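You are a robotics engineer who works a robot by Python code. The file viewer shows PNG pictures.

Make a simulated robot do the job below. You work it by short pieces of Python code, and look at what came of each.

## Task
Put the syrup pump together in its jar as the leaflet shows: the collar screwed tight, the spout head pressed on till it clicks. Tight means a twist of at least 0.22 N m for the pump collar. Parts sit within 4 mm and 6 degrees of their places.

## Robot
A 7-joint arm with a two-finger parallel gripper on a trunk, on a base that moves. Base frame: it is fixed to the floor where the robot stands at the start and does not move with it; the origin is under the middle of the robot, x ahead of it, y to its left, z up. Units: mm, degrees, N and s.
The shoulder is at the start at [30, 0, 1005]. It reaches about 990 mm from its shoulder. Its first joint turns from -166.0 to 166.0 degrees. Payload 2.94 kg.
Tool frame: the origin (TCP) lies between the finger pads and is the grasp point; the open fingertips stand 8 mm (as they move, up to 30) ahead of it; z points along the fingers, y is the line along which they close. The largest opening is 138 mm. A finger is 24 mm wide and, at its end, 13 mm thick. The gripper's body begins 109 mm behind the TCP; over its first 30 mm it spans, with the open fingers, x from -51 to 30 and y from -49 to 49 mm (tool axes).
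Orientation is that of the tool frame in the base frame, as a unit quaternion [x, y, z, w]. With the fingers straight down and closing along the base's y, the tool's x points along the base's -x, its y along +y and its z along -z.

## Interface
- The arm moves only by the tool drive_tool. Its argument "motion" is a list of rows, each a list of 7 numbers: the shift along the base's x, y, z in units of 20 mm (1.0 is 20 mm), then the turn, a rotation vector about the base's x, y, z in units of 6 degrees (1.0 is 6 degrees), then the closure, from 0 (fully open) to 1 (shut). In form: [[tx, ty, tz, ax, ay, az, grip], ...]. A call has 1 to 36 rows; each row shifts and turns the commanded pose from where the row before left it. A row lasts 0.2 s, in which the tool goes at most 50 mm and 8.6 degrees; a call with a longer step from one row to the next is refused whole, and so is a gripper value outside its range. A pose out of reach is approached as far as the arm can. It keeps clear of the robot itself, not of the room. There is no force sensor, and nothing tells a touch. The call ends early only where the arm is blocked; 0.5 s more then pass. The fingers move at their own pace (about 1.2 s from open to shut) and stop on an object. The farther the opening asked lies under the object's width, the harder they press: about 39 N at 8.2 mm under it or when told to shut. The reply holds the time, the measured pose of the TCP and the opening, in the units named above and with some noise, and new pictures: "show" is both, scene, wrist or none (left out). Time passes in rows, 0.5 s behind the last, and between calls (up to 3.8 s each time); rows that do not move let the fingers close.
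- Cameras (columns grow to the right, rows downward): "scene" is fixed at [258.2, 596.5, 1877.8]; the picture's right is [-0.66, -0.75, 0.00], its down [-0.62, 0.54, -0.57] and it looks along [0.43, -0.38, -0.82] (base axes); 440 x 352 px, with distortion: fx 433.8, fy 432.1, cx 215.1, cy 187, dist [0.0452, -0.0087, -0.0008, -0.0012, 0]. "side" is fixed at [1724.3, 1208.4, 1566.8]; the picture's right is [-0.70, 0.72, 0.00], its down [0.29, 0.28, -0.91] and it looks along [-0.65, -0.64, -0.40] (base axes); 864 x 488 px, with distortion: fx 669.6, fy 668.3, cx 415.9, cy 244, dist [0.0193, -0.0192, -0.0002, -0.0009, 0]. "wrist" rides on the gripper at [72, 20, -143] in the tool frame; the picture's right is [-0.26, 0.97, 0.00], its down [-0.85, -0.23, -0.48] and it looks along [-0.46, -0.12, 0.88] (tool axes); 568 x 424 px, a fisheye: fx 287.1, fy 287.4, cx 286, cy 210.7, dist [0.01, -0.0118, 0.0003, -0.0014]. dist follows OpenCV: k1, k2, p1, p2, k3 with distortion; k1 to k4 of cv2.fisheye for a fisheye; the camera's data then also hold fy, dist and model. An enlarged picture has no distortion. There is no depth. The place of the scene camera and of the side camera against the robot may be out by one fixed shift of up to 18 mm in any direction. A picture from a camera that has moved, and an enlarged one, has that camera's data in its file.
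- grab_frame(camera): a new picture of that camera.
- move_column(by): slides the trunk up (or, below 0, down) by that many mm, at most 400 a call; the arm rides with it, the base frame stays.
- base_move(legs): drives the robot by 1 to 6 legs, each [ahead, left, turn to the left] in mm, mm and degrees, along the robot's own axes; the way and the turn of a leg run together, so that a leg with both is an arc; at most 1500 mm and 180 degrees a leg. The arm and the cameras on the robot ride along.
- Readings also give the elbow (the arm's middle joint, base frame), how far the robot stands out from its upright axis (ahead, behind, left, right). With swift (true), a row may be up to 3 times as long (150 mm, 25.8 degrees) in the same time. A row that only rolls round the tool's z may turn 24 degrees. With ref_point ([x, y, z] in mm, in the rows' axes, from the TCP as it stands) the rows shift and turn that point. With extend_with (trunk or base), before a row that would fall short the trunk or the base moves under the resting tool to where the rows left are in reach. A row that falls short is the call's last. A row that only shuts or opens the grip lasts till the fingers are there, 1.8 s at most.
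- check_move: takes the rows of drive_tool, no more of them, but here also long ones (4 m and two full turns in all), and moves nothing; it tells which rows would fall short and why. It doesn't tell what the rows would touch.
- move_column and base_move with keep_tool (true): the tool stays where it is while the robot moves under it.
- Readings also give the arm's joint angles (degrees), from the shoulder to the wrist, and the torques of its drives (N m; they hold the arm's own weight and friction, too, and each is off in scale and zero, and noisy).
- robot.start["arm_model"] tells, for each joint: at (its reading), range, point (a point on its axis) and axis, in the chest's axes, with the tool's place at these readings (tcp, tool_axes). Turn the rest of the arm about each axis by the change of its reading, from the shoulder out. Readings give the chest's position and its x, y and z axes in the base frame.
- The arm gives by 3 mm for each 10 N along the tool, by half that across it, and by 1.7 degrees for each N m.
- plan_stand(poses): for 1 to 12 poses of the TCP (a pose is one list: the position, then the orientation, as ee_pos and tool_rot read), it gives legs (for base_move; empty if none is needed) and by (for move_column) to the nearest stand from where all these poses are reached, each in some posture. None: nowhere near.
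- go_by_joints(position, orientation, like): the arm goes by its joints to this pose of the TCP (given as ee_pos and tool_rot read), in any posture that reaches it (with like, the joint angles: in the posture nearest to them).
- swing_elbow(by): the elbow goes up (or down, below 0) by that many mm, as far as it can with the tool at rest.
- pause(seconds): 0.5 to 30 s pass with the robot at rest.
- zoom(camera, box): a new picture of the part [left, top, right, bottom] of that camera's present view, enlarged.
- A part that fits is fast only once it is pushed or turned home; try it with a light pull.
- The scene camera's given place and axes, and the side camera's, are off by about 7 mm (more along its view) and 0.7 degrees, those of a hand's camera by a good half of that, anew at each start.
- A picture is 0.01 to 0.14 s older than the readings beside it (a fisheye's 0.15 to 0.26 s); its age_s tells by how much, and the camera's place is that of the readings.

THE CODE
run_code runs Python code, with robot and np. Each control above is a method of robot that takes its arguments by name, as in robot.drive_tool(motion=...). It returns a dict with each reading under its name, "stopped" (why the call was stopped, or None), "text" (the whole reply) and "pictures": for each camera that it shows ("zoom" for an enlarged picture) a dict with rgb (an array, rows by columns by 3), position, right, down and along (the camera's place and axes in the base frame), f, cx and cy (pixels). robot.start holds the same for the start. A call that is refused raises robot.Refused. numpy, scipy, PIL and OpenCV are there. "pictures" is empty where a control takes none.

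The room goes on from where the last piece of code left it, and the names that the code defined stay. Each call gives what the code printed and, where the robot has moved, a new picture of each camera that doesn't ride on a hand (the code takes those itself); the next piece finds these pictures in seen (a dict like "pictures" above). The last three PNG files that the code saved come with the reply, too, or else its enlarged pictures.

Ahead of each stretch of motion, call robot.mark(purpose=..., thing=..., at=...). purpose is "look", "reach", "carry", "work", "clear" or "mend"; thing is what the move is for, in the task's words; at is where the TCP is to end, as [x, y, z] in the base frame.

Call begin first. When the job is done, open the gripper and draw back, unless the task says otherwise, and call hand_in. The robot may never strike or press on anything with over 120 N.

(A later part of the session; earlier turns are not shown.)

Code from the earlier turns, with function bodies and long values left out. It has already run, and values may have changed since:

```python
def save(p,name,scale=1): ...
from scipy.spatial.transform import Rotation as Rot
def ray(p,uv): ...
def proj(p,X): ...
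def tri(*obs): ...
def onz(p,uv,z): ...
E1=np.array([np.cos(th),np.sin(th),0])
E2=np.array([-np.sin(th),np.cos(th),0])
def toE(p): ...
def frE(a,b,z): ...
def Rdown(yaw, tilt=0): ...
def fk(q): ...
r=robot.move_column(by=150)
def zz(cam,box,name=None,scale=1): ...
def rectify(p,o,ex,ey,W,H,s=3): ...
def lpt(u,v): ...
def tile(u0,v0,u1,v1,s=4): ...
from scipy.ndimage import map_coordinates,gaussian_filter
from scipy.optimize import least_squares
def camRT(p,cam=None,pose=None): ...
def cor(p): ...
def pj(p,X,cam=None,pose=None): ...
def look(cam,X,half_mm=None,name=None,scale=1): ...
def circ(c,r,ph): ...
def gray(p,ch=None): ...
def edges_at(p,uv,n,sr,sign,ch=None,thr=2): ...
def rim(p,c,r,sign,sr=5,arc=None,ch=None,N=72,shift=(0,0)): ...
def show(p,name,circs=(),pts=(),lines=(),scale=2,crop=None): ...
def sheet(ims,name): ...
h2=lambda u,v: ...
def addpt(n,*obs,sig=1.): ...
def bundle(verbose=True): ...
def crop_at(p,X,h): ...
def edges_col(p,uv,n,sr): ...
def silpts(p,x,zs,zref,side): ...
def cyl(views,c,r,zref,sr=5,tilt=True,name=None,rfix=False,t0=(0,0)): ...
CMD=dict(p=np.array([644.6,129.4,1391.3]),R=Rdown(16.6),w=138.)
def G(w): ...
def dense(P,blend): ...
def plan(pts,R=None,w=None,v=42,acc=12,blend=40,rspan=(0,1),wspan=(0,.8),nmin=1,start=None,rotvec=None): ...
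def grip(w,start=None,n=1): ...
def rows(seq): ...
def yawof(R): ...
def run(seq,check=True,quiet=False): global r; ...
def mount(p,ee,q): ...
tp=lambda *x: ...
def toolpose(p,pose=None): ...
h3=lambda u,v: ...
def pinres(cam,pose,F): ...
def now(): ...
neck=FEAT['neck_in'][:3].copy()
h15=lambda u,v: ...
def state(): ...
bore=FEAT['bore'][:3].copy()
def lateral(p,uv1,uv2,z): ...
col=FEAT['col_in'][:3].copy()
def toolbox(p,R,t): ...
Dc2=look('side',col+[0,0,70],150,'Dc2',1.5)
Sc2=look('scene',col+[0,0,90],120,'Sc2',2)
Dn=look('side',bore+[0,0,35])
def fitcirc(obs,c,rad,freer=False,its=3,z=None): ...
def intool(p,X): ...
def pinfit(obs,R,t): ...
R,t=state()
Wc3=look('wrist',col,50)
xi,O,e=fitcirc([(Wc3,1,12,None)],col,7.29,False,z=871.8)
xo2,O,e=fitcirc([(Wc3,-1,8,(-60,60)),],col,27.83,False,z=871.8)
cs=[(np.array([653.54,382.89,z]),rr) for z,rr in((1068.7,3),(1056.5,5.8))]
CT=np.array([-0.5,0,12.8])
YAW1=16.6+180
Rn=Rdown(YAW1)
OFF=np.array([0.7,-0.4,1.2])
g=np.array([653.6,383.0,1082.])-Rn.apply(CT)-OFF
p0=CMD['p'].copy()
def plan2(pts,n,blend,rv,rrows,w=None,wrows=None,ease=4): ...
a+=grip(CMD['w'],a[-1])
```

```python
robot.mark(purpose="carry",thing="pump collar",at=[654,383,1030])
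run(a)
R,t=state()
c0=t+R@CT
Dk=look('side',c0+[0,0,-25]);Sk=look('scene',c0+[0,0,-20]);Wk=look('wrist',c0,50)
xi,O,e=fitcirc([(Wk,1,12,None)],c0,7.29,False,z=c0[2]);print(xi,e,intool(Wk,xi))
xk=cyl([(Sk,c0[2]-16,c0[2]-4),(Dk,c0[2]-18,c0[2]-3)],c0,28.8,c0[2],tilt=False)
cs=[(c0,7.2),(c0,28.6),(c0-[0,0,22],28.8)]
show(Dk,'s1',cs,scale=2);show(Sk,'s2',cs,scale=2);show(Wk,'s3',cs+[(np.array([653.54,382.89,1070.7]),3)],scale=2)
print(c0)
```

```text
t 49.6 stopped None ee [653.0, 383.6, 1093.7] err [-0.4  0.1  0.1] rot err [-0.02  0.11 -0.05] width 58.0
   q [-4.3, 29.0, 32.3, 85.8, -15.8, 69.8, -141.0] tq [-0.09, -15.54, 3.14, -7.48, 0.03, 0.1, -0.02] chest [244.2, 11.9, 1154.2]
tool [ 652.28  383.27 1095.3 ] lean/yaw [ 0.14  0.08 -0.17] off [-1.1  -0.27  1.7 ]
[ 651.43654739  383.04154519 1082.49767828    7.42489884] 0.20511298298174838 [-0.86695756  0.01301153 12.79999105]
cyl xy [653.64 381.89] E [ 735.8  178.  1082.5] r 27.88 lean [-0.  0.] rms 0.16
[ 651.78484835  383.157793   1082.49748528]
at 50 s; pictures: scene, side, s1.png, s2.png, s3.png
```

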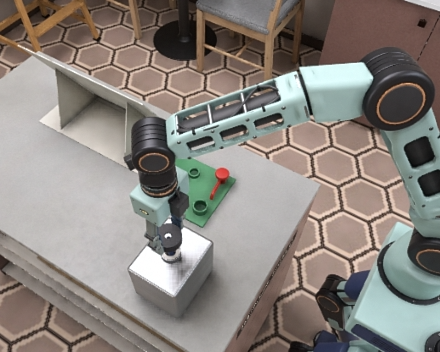

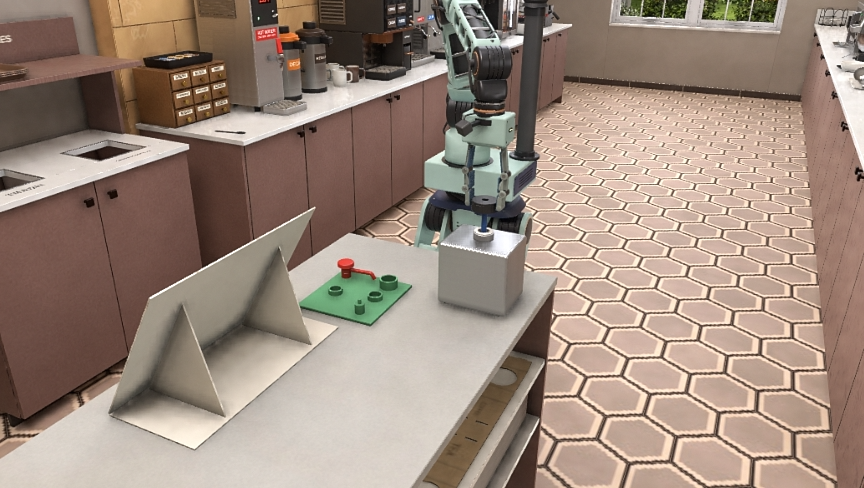

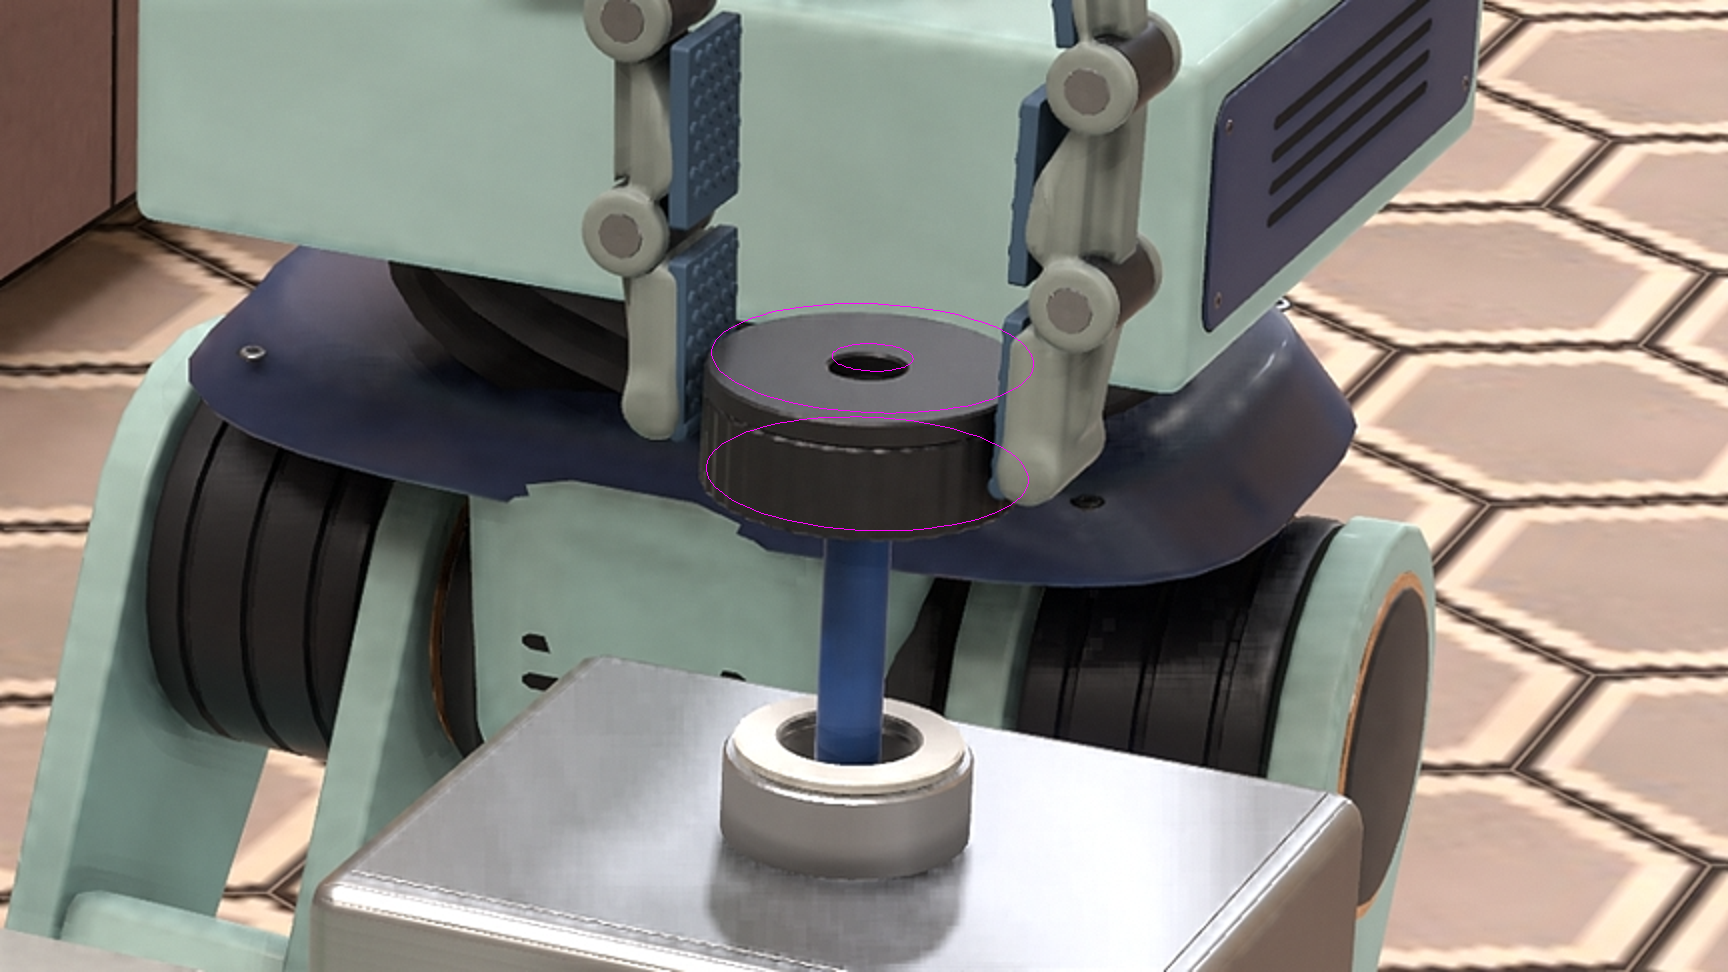

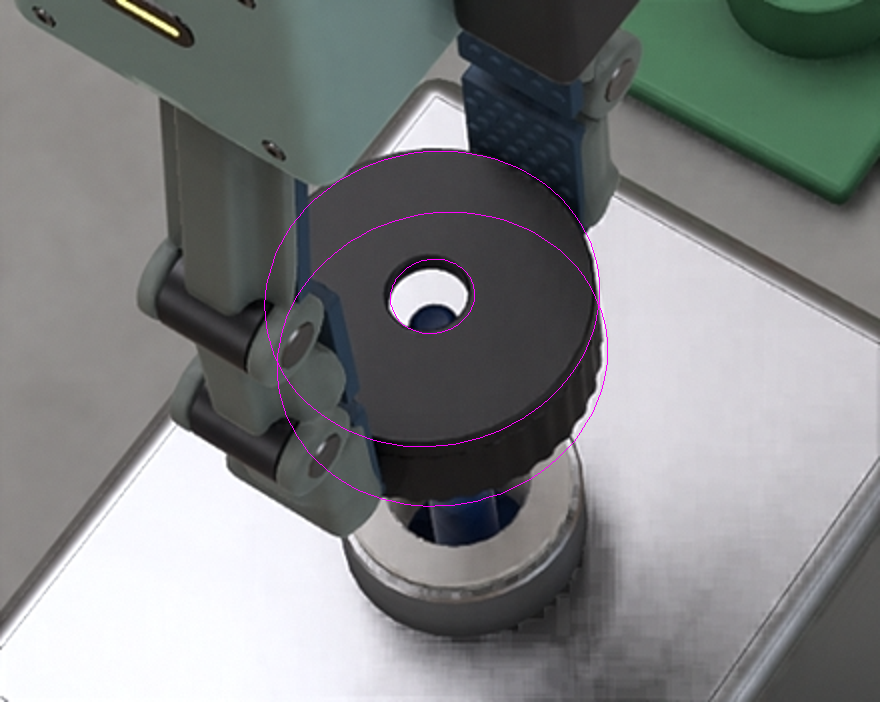

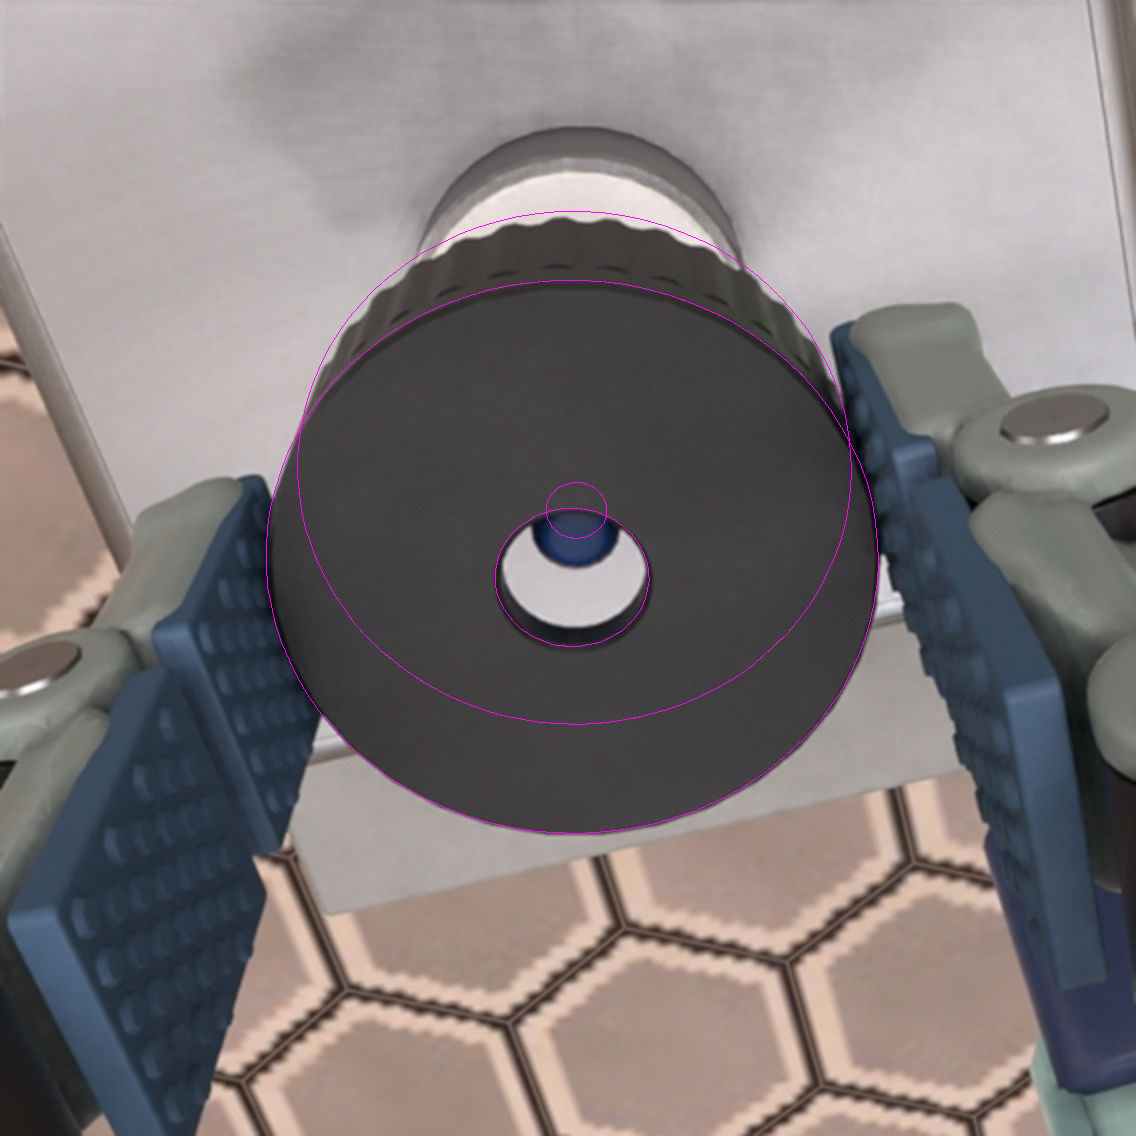

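```python
c1,e=tri((cor(Dk),h2(868,365)),(cor(Sk),h2(429,294)));print(c1,e)
xk,O,e=fitcirc([(Dk,1,3,(100,260)),(Dk,1,3,(-80,80)),(Sk,1,2.5,(120,240))],c1,7.2,True);print(xk,e)
xo,O2,e=fitcirc([(Dk,1,3,(140,230)),(Dk,-1,3,(-50,50)),(Sk,-1,3,(-20,70)),(Sk,1,3,(150,200))],c1,28.3,True);print(xo,e)
sheet([show(p,None,[(xk[:3],xk[3]),(xo[:3],xo[3])],[o['e'] for o in O+O2 if o['p'] is p],scale=4,crop=crop_at(p,c1,95)) for p in (Dk,Sk)],'s1')
x=cyl([(Sk,1022,1028),(Dk,1018,1045)],bore,5.85,1058,sr=4,tilt=False)
```

```text
[ 653.   383.1 1081.4] [0.1, 0.1]
[ 653.5744404   383.200363   1081.37193559    7.41977895] 0.08279547766101661
[ 653.7425795   383.26025076 1081.39763712   28.52752425] 0.19677060851186112
cyl xy [655.03 384.2 ] E [ 737.8  179.8 1058. ] r 5.81 lean [ 0. -0.] rms 0.12
at 50 s; pictures: s1.png
```

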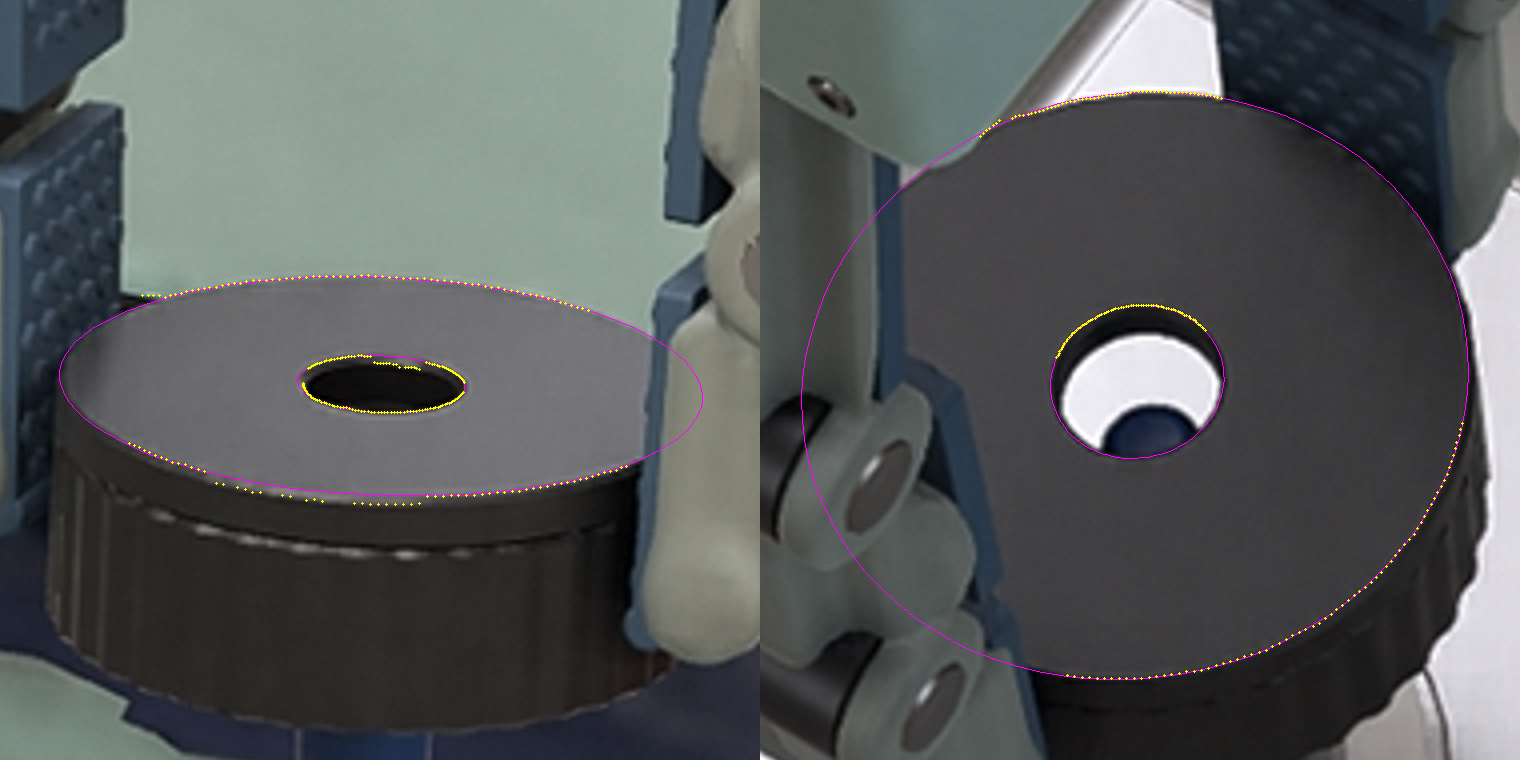

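```python
robot.mark(purpose="carry",thing="pump collar",at=[653,383,1034])
p0=CMD['p'].copy()
a=plan([p0+[0,0,-(1081.4-1022)]],v=10,acc=2.5)
run(a+grip(CMD['w'],a[-1]))
R,t=state()
def colfit(c,name='s1',extra=()):
    global Dk,Sk
    Dk=look('side',c+[0,0,5]);Sk=look('scene',c+[0,0,5])
    best=None
    for dz in np.arange(-6,6.1,1.5):
        o=rim(Dk,c+[0,0,dz],28.5,-1,2.5,(-35,35));g=gray(Dk)
        sc=(map_coordinates(g,(o['e']-2*o['n']).T[::-1],order=1)-map_coordinates(g,(o['e']+3*o['n']).T[::-1],order=1)).sum() if len(o['e']) else 0
        if best is None or sc>best[0]: best=(sc,dz)
    c=c+[0,0,best[1]]
    xo,O2,e=fitcirc([(Dk,1,4,(125,235)),(Dk,-1,3,(-45,45)),(Sk,-1,3,(-40,70)),(Sk,1,4,(130,230))],c,28.5,False);print('collar top',xo.round(2),round(e,2))
    sheet([show(p,None,[(xo[:3],xo[3])]+list(extra),[o['e'] for o in O2 if o['p'] is p],scale=3,crop=crop_at(p,c+[0,0,12],140)) for p in (Dk,Sk)],name)
    return xo
xo=colfit(np.array([653.6,383.2,1023.]))
```

```text
t 51.9 stopped None ee [653.7, 383.3, 1034.8] err [ 0.3 -0.2  0.6] rot err [ 0.11  0.02 -0.05] width 58.0
   q [-4.9, 32.4, 31.1, 90.8, -18.1, 61.8, -139.2] tq [-0.66, -15.74, 3.6, -6.13, 0.1, 0.18, 0.07] chest [244.2, 11.8, 1154.2]
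tool [ 653.28  383.55 1035.39] lean/yaw [ 0.06 -0.   -0.29] off [-0.1   0.    1.19]
collar top [ 653.49  381.9  1021.26   28.5 ] 0.69
at 52 s; pictures: scene, side, s1.png
```

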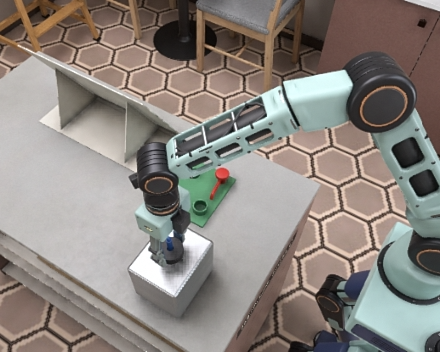

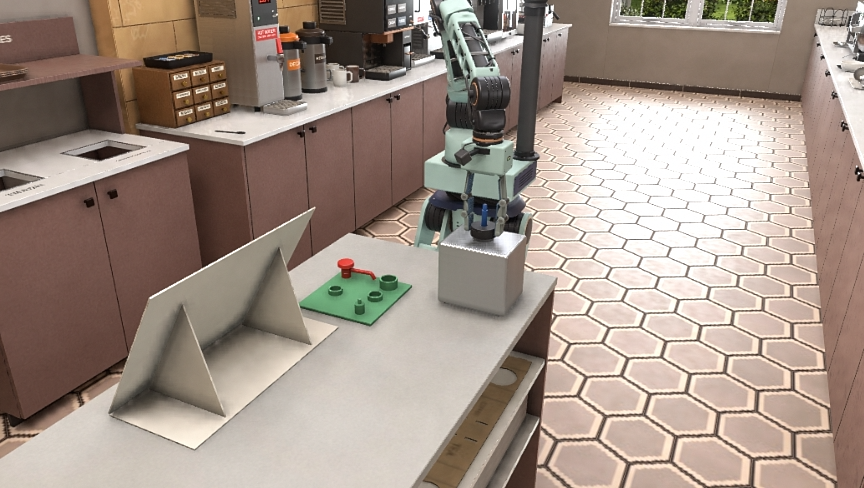

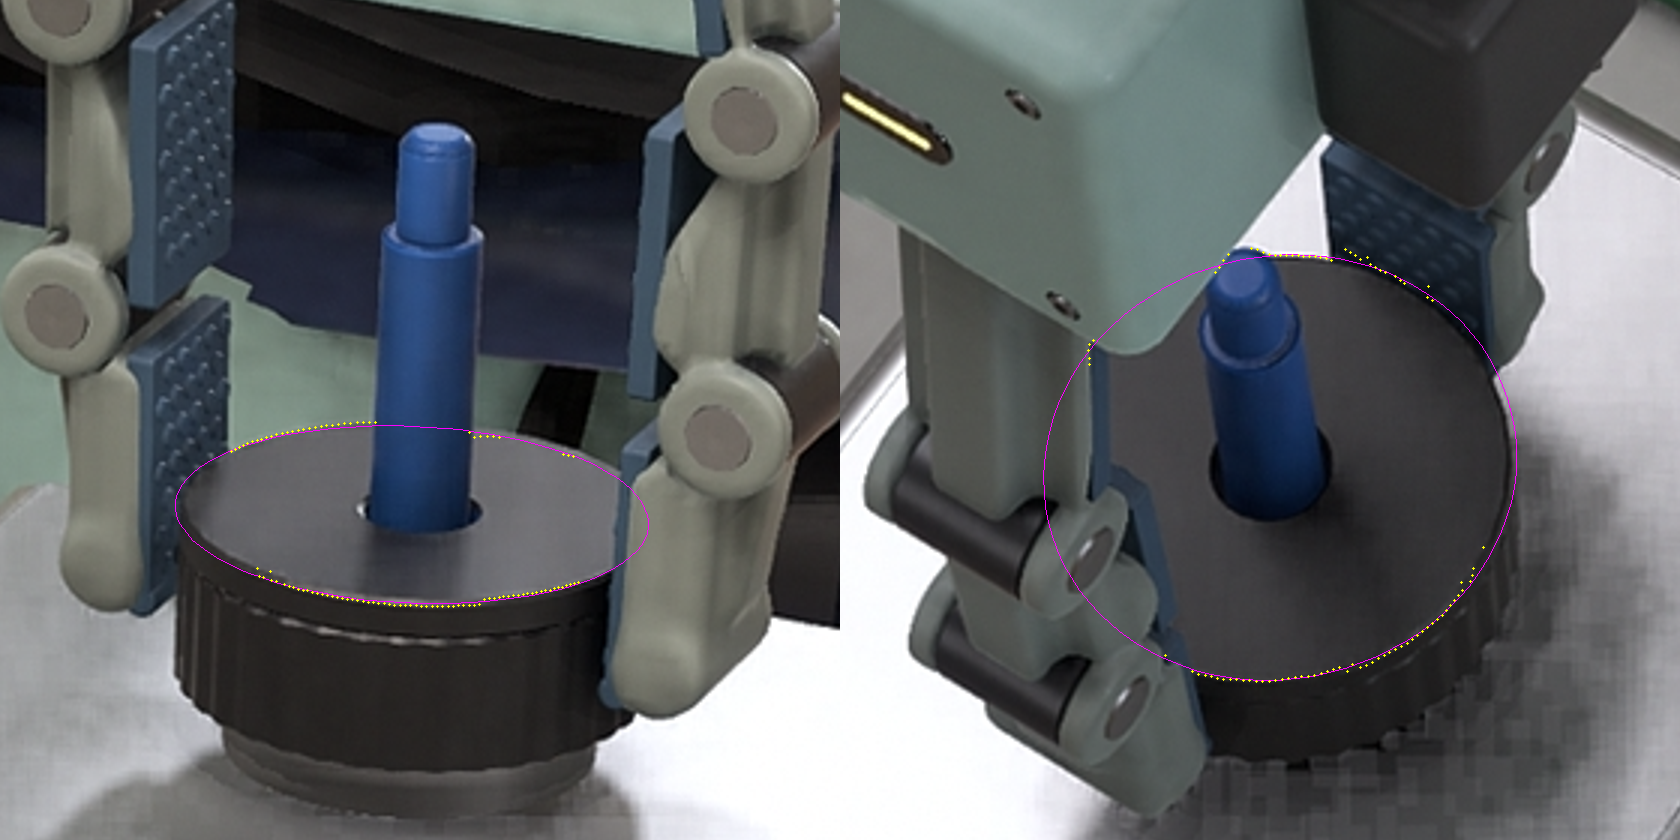

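```python
AX=np.array([653.65,383.3])
def colz(z0,name=None):
    global Dk
    c=np.r_[AX,z0];Dk=look('side',np.r_[AX,1025]);g=gray(Dk)
    zs=np.arange(z0-8,z0+8,.05);sc=[]
    t_=camRT(Dk)[1];a0=np.arctan2(t_[1]-c[1],t_[0]-c[0]);ph=a0+np.radians(np.linspace(-25,25,40))
    for z in zs:
        uv=pj(Dk,circ(np.r_[AX,z],28.5,ph));sc.append(np.median(map_coordinates(g,[uv[:,1]-.8,uv[:,0]],order=1)-map_coordinates(g,[uv[:,1]+.8,uv[:,0]],order=1)))
    z=zs[np.argmax(gaussian_filter(np.array(sc),3))]
    if name: show(Dk,name,[(np.r_[AX,z],28.5)],scale=3,crop=crop_at(Dk,np.r_[AX,1025],140))
    print('collar top z',round(z,2));return z
colz(1021)
robot.mark(purpose="work",thing="pump collar",at=[653,383,1031])
a=plan([CMD['p']+[0,0,-3.5]],v=2,acc=2)
run(a+grip(CMD['w'],a[-1]))
R,t=state();z=colz(1020,'s1')
```

```text
collar top z 1021.3
t 52.8 stopped None ee [653.7, 383.2, 1034.8] err [ 0.3 -0.3  4.1] rot err [ 0.11  0.02 -0.05] width 58.0
   q [-4.9, 32.6, 31.1, 90.7, -18.2, 61.8, -139.2] tq [-0.48, -11.55, 2.91, -4.5, 0.02, -0.1, 0.0] chest [243.7, 11.4, 1154.3]
tool [ 653.32  383.5  1035.37] lean/yaw [ 0.09 -0.02 -0.29] off [-0.06 -0.04  4.67]
collar top z 1021.3
at 53 s; pictures: scene, side, s1.png
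```

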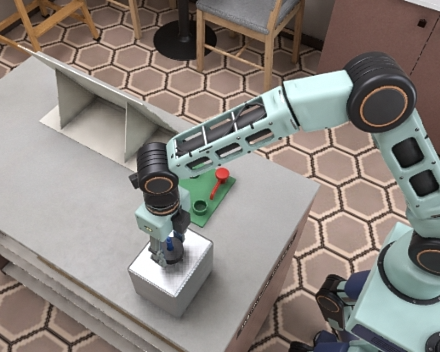

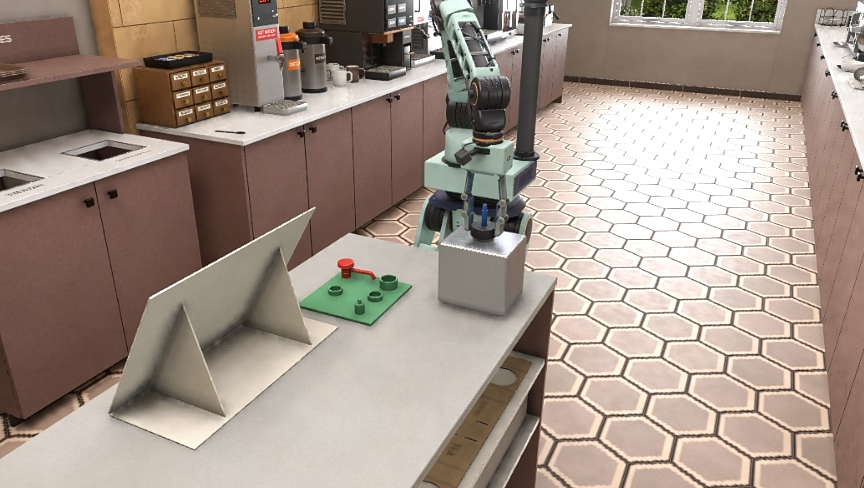

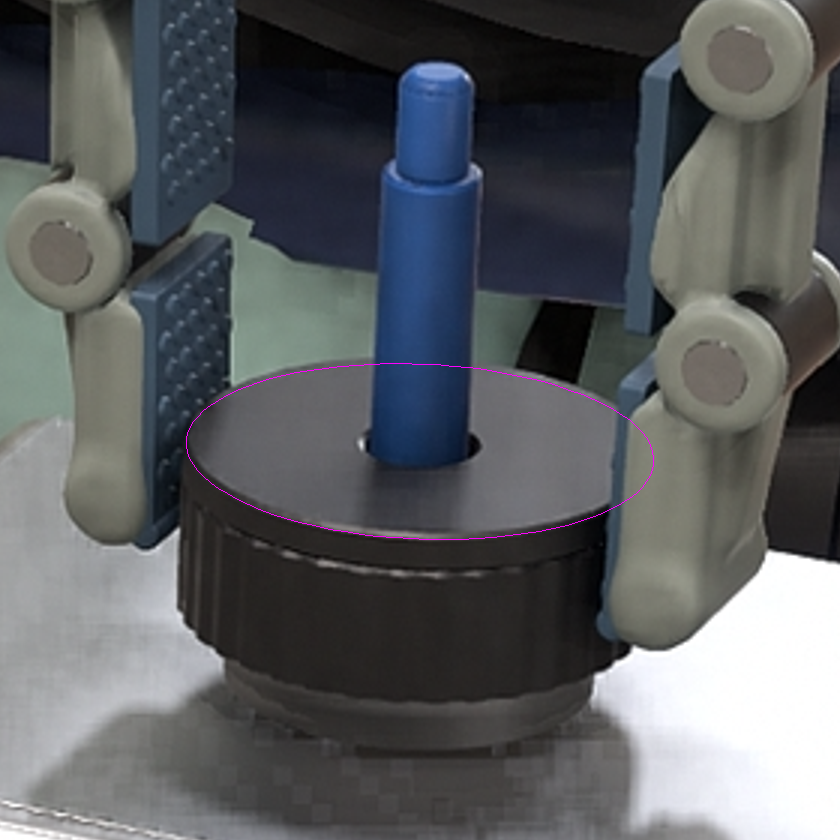

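```python
def roll(deg,dz=0,w=None,step=22,start=None):
    "clockwise from above for deg>0"
    st=start or CMD;n=int(np.ceil(abs(deg)/step))+1
    sp=np.ones(n);sp[0]=sp[-1]=.5;f=np.cumsum(sp)/sp.sum()
    return [dict(p=st['p']+[0,0,dz*u],R=Rot.from_euler('z',-deg*u,degrees=True)*st['R'],w=st['w'] if w is None else w) for u in f]
robot.mark(purpose="work",thing="pump collar",at=[653,383,1030])
TURN=0
try:
    run(roll(120,-0.8))
except robot.Refused as e:
    print('refused',e);run(roll(120))
TURN+=120
R,t=state();z=colz(1019,'s1')
```

```text
t 54.6 stopped None ee [653.3, 382.7, 1034.3] err [-0.1 -0.8  4.4] rot err [-0.04 -0.32  0.16] width 58.0
   q [-23.9, 29.1, 4.5, 91.2, -2.7, 59.7, -31.0] tq [-0.86, -12.75, 1.29, -5.33, 0.31, -0.65, 0.07] chest [244.2, 10.5, 1154.1]
tool [ 652.02  383.4  1034.84] lean/yaw [ 0.05 -0.12  0.13] off [-1.36 -0.14  4.94]
collar top z 1020.3
at 55 s; pictures: scene, side, s1.png
```

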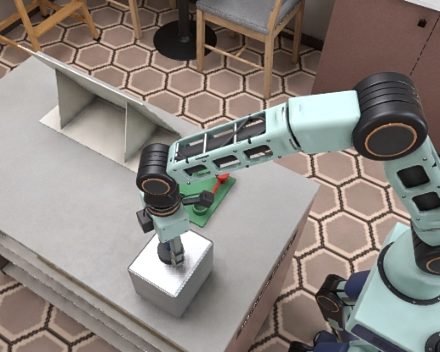

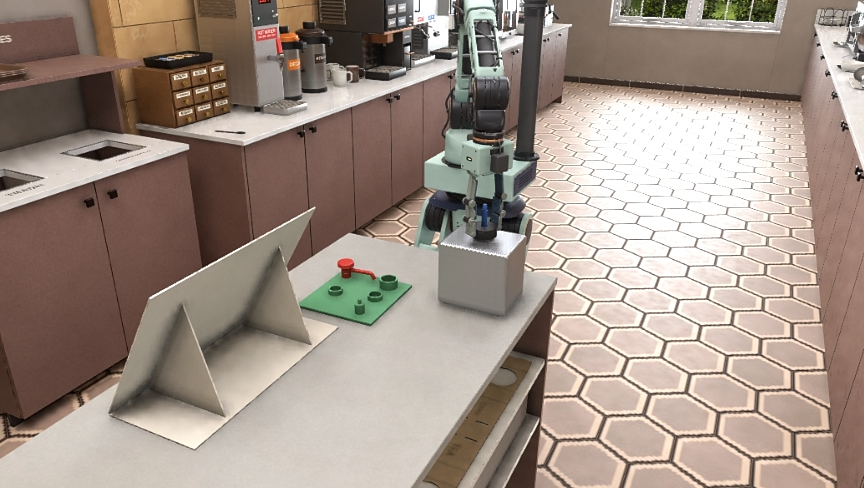

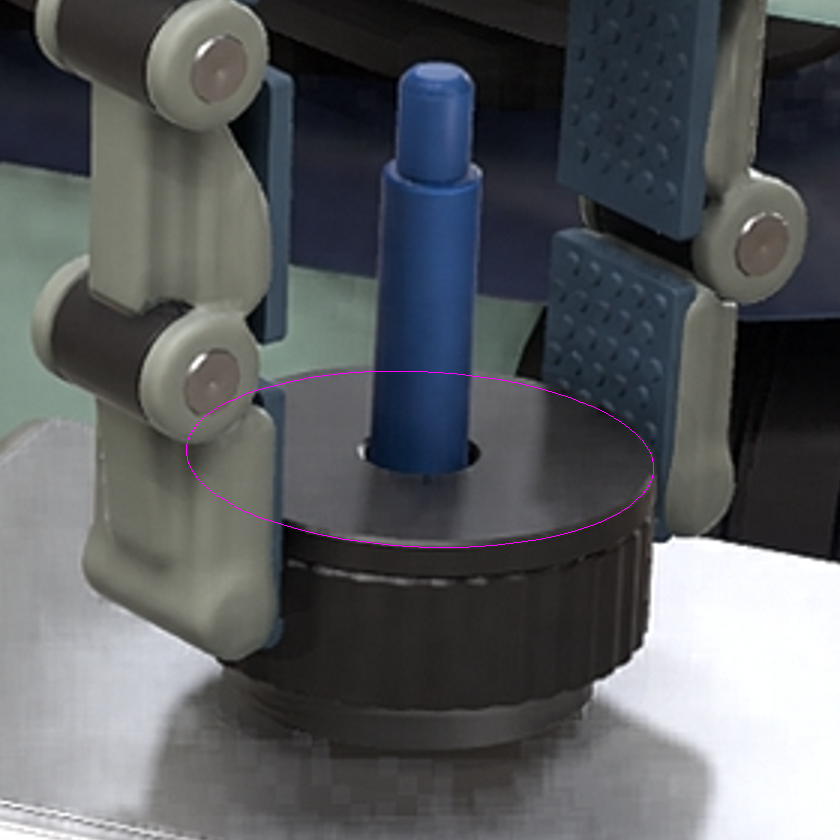

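```python
robot.mark(purpose="work",thing="pump collar",at=[653,383,1032])
a=roll(188,0,w=56.2)
for i,s_ in enumerate(a): s_['p']=CMD['p']+[0,0,min(i+1,3)/3*2.4-1.6*(i+1)/len(a)]
print(robot.check_move(motion=rows(a))['text'])
try: run(a)
except robot.Refused as e: print('refused',e)
else: TURN+=188
R,t=state();z=colz(1018,'s1')
```

```text
every row is in reach
t 56.9 stopped None ee [652.3, 384.1, 1031.6] err [-1.1  0.6  0.9] rot err [ 0.12  0.22 -0.36] width 57.7
   q [-52.2, 33.7, -35.5, 91.2, 21.8, 62.2, 139.2] tq [1.69, -16.14, -4.05, -6.38, -0.73, -0.56, 0.03] chest [245.1, 11.5, 1154.5]
tool [ 652.28  382.96 1032.38] lean/yaw [ 0.18  0.21 -0.38] off [-1.1  -0.58  1.68]
collar top z 1018.7
at 57 s; pictures: scene, side, s1.png
```

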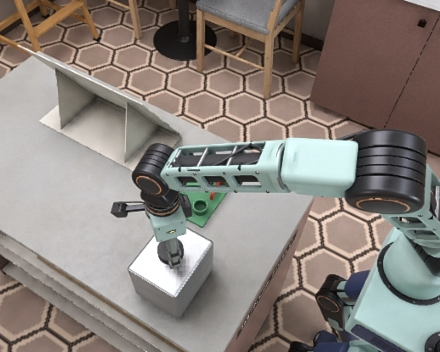

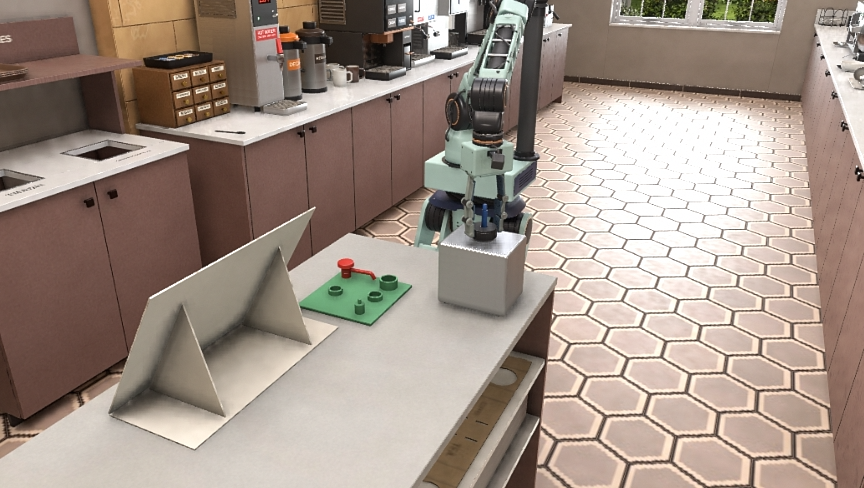

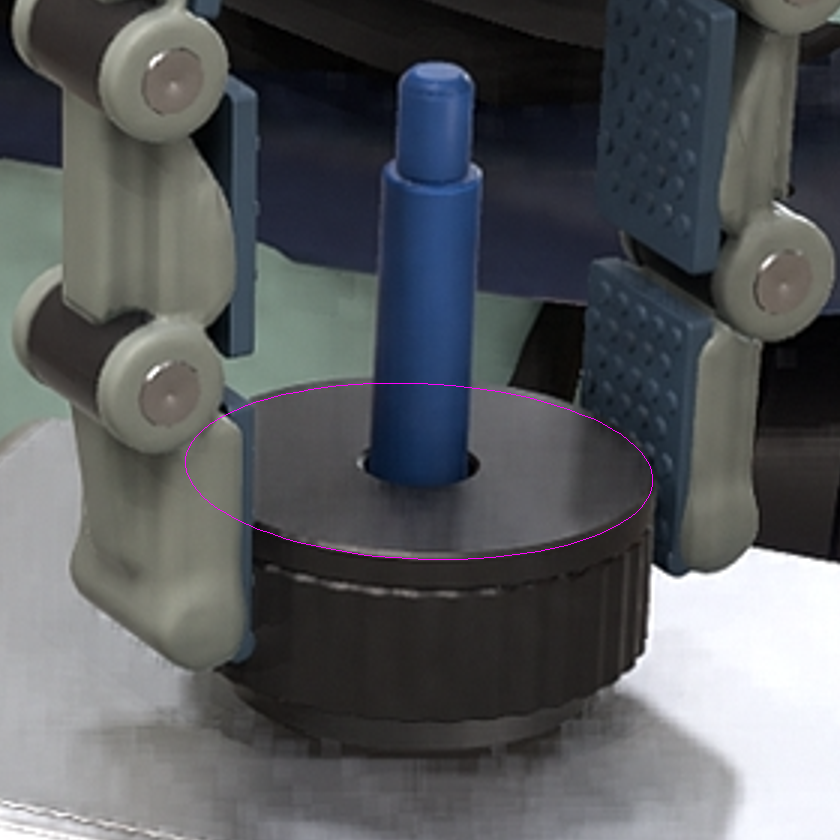

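```python
robot.mark(purpose="work",thing="pump collar",at=[653,383,1029])
a=grip(70);a+=roll(-328,0.3,start=a[-1],step=23);a+=grip(56.2,a[-1])
run(a)
a=roll(345,-2.9,step=22)
if run(a): TURN+=345
R,t=state();z=colz(1016,'s1')
```

```text
t 61.4 stopped None ee [652.6, 384.5, 1031.5] err [-0.8  1.   0.5] rot err [ 0.07 -0.22  0.49] width 57.7
   q [-2.1, 33.5, 35.5, 91.3, -21.5, 61.9, -157.1] tq [0.75, -15.49, 3.96, -6.4, -0.04, -0.03, 0.01] chest [245.3, 11.3, 1154.2]
t 65.2 stopped None ee [652.3, 384.2, 1027.6] err [-1.1  0.7 -0.5] rot err [ 0.21  0.1  -0.06] width 57.7
   q [-54.4, 34.8, -38.8, 91.5, 24.1, 62.2, 154.4] tq [1.47, -14.54, -3.74, -6.4, -0.84, -0.36, 0.01] chest [245.0, 11.2, 1154.7]
tool [ 651.84  383.28 1029.06] lean/yaw [ 0.18  0.09 -0.18] off [-1.54 -0.27  0.96]
collar top z 1015.9
at 65 s; pictures: scene, side, s1.png
```

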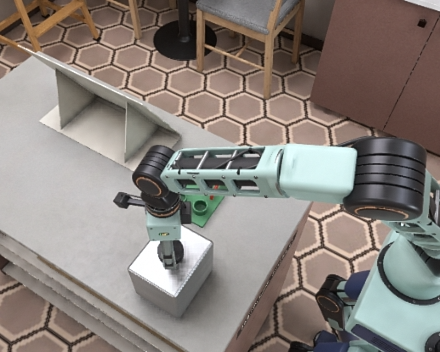

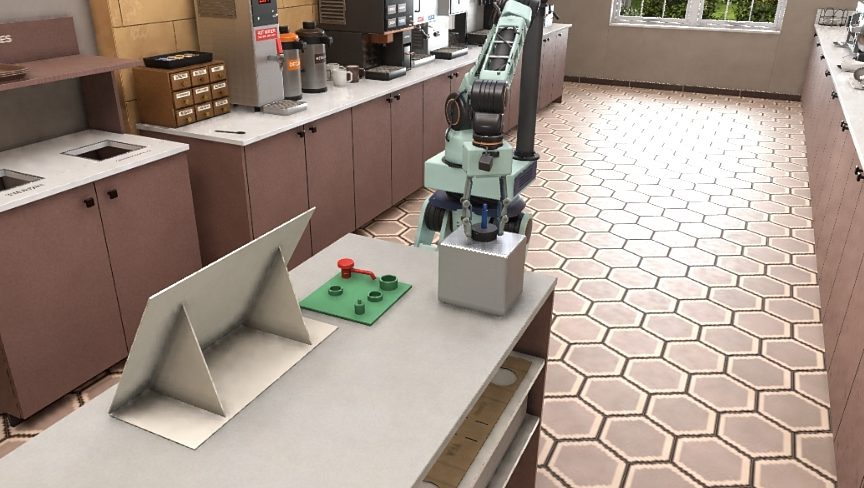

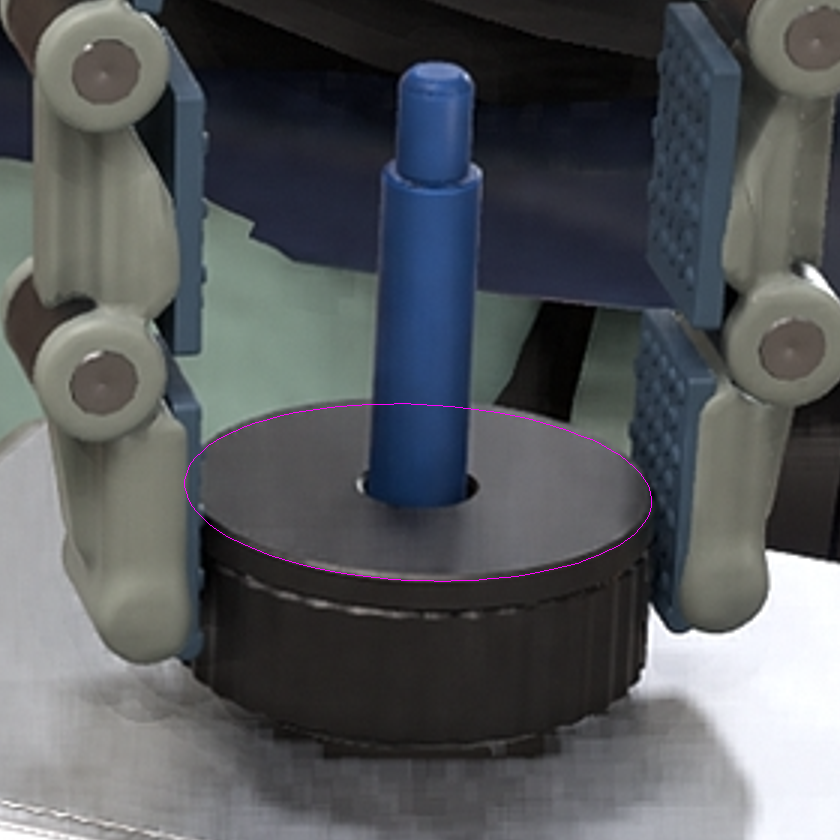

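```python
robot.mark(purpose="work",thing="pump collar",at=[653,383,1026])
a=grip(70);a+=roll(-345,0.2,start=a[-1],step=23);a+=grip(56.2,a[-1])
for s_ in a[1:]: s_['p']=s_['p']+[0.3,-0.2,0]
run(a)
zprev=z
for k in range(4):
    d=86
    if not run(roll(d,-d/120,step=22)): break
    TURN+=d;z=colz(1014.5,'s1');print('turn',TURN,'dz',round(z-zprev,2))
    if abs(r['joint torques'][6])>0.13 or zprev-z<0.45: break
    zprev=z
R,t=state()
```

```text
t 69.7 stopped None ee [652.4, 384.2, 1027.3] err [-1.3  0.9 -1. ] rot err [0.25 0.33 0.23] width 57.3
   q [-2.1, 33.9, 35.1, 91.4, -21.0, 61.6, -157.4] tq [0.45, -16.3, 3.68, -6.85, -0.27, 0.17, 0.12] chest [245.2, 11.3, 1154.7]
t 71.2 stopped None ee [654.5, 382.3, 1026.9] err [ 0.8 -1.  -0.7] rot err [-0.1   0.05 -0.04] width 57.3
   q [-14.9, 30.6, 16.8, 91.5, -9.9, 59.5, -79.3] tq [0.01, -17.06, 2.13, -6.99, -0.14, -0.03, 0.07] chest [245.4, 11.2, 1154.7]
collar top z 1006.5
turn 739 dz -9.4
t 72.5 stopped None ee [652.6, 384.0, 1027.4] err [-1.1  0.7  0.5] rot err [ 0.15 -0.06 -0.19] width 56.5
   q [-29.5, 29.7, -3.1, 91.6, 1.8, 58.6, -1.9] tq [1.62, -16.27, -0.74, -7.55, -0.58, -0.15, -0.04] chest [245.2, 11.4, 1154.0]
collar top z 1014.45
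turn 825 dz 7.95
tool [ 654.61  384.69 1026.08] lean/yaw [ 0.13 -0.09 -0.25] off [ 0.93  1.35 -0.78]
at 72 s; pictures: scene, side, s1.png
```

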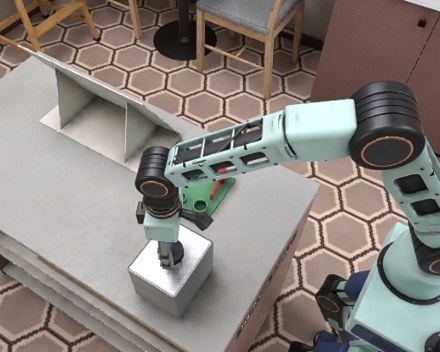

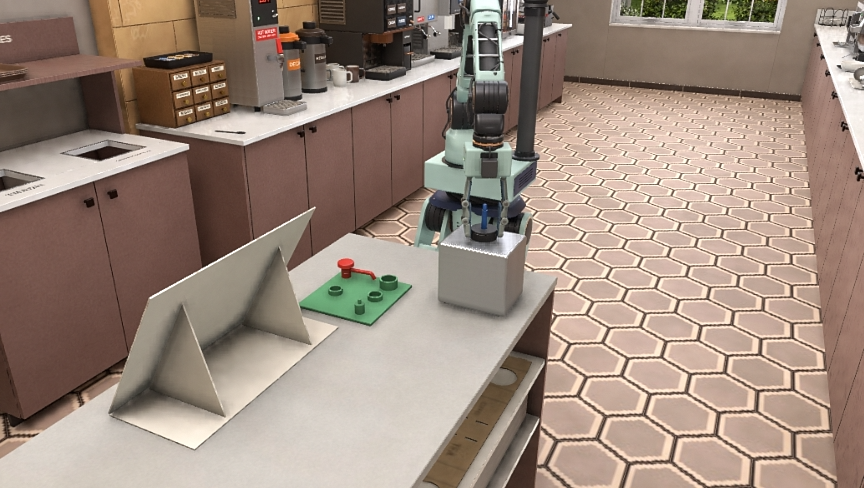

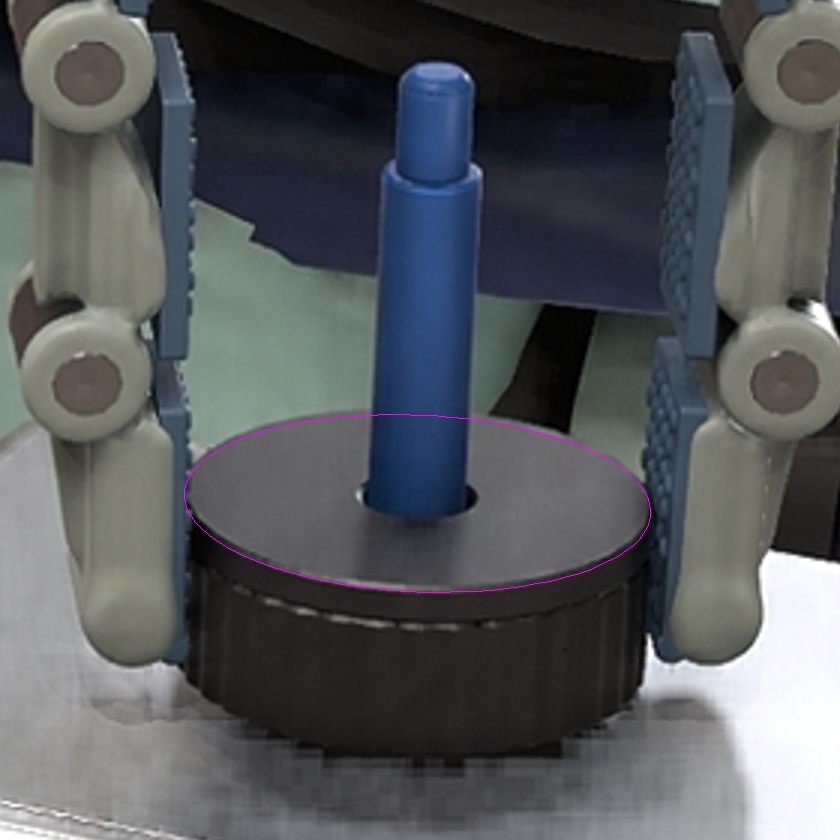

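```python
robot.mark(purpose="work",thing="pump collar",at=[653,383,1025])
for k in range(2):
    d=86
    if not run(roll(d,-d/120,step=22)): break
    TURN+=d;z=colz(1013.5,'s%d'%(k+1));print('turn',TURN)
    if abs(r['joint torques'][6])>0.15: break
R,t=state()
```

```text
t 74.0 stopped None ee [652.9, 382.4, 1026.6] err [-0.8 -0.9  0.5] rot err [-0.03  0.25  0.29] width 57.5
   q [-41.9, 31.2, -20.4, 91.4, 12.2, 59.7, 75.9] tq [-0.4, -16.68, -0.95, -8.16, 0.39, -0.41, 0.14] chest [245.2, 11.0, 1154.0]
collar top z 1005.5
turn 911
t 75.3 stopped None ee [652.7, 383.5, 1025.5] err [-1.   0.2  0.1] rot err [0.15 0.2  0.02] width 56.6
   q [-54.1, 35.0, -38.4, 91.5, 24.1, 62.0, 153.2] tq [0.34, -16.11, -3.82, -7.18, -0.3, -0.33, 0.04] chest [245.2, 11.3, 1154.0]
collar top z 1013.75
turn 997
tool [ 651.69  383.92 1024.73] lean/yaw [ 0.33  0.1  -0.11] off [-1.99  0.58 -0.7 ]
at 75 s; pictures: scene, side, s1.png, s2.png
```

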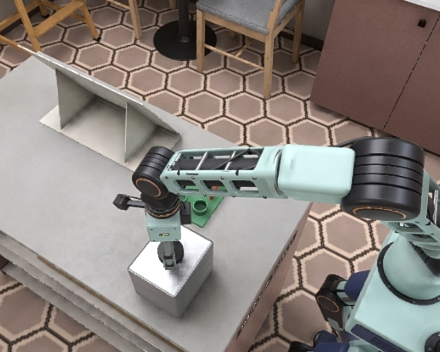

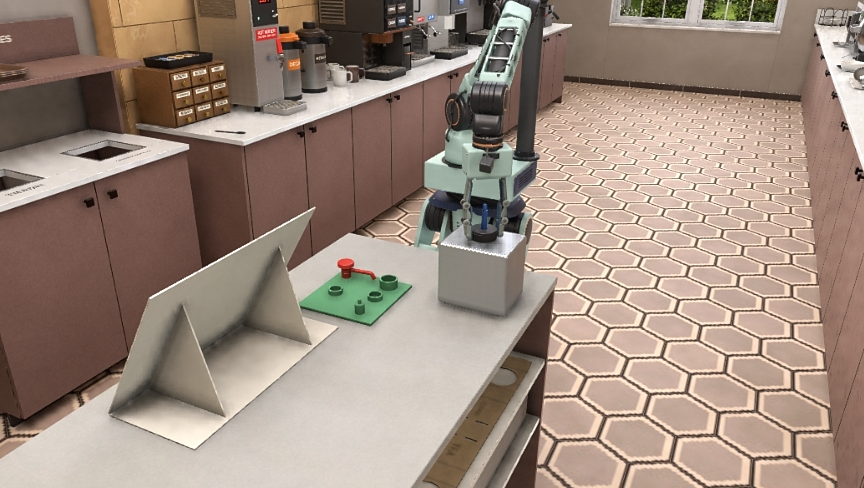

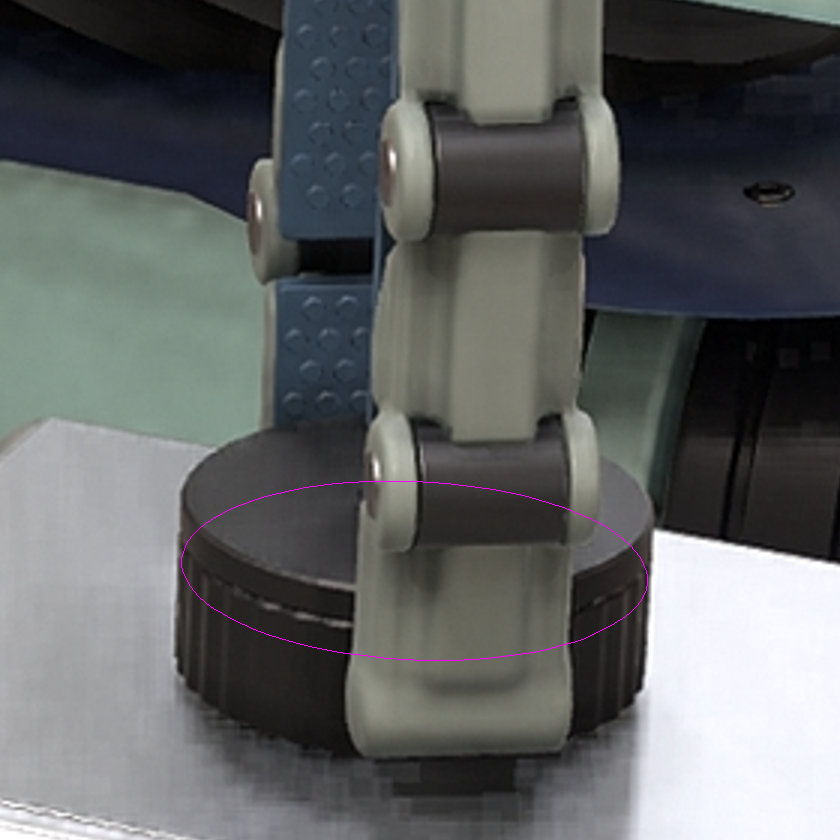

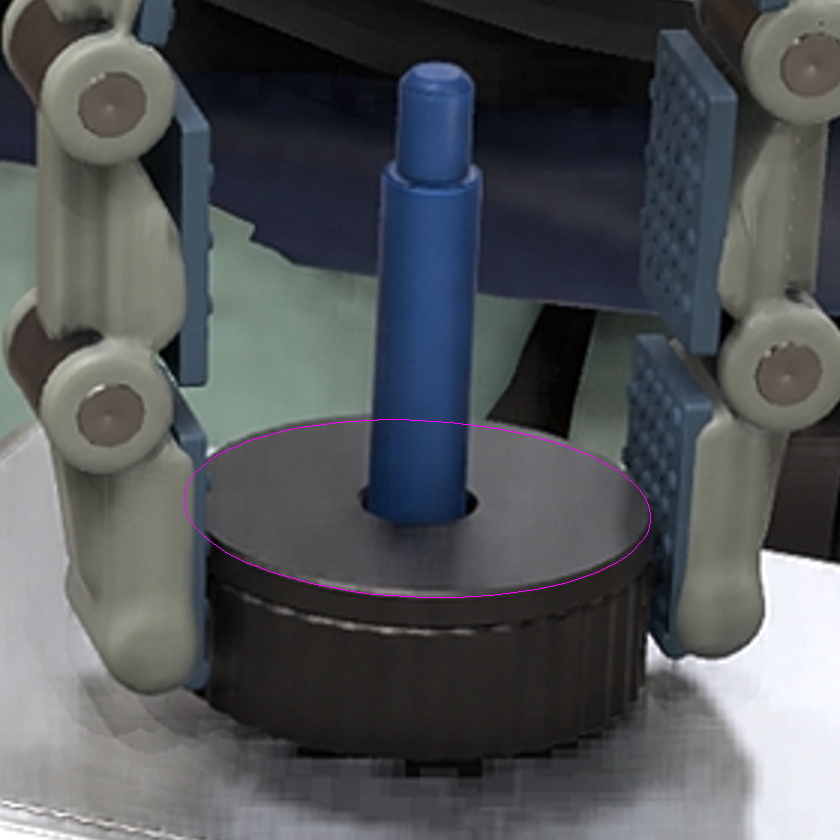

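```python
robot.mark(purpose="work",thing="pump collar",at=[653,383,1027])
a=grip(68);a+=roll(-90,1.0,start=a[-1],step=23);a+=grip(53.2,a[-1])
run(a)
def knurl():
    R,t,f=now();c=t+R@np.array([0,0,13.]);p=look('wrist',c,45)
    # brightness round the knurl, by the angle in the tool's frame
    ang=np.radians(np.arange(-35,65,.25));out=[]
    for dz in (5,6,7,8,10,12,14,16):
        X=t+(R@np.stack([28.6*np.cos(ang),28.6*np.sin(ang),np.full(len(ang),12.5+dz)])).T
        uv=pj(p,X);out.append(map_coordinates(gray(p),[uv[:,1],uv[:,0]],order=1))
    return p,np.array(out)
K=[knurl()];JS0=look('scene',neck,90)
for k in range(1):
    run([dict(CMD,R=Rot.from_euler('z',-2.0,degrees=True)*CMD['R'])]);K.append(knurl())
sheet([show(p,None,scale=2,crop=[100,60,470,300]) for p,_ in K],'s1')
```

```text
t 77.6 stopped None ee [653.2, 382.4, 1025.8] err [-0.5 -0.9 -0.6] rot err [0.29 0.14 0.2 ] width 56.6
   q [-41.3, 31.0, -19.6, 91.5, 11.9, 59.5, 72.0] tq [-0.74, -16.69, -0.7, -7.44, 0.21, -0.22, 0.13] chest [245.0, 10.6, 1154.6]
t 78.2 stopped None ee [652.7, 382.8, 1025.8] err [-1.  -0.5 -0.6] rot err [0.08 0.22 0.5 ] width 56.2
   q [-41.6, 31.0, -20.0, 91.6, 12.0, 59.6, 73.5] tq [0.89, -16.62, -1.38, -7.26, -0.03, -0.26, 0.21] chest [245.0, 10.7, 1154.6]
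at 78 s; pictures: scene, side, s1.png
```

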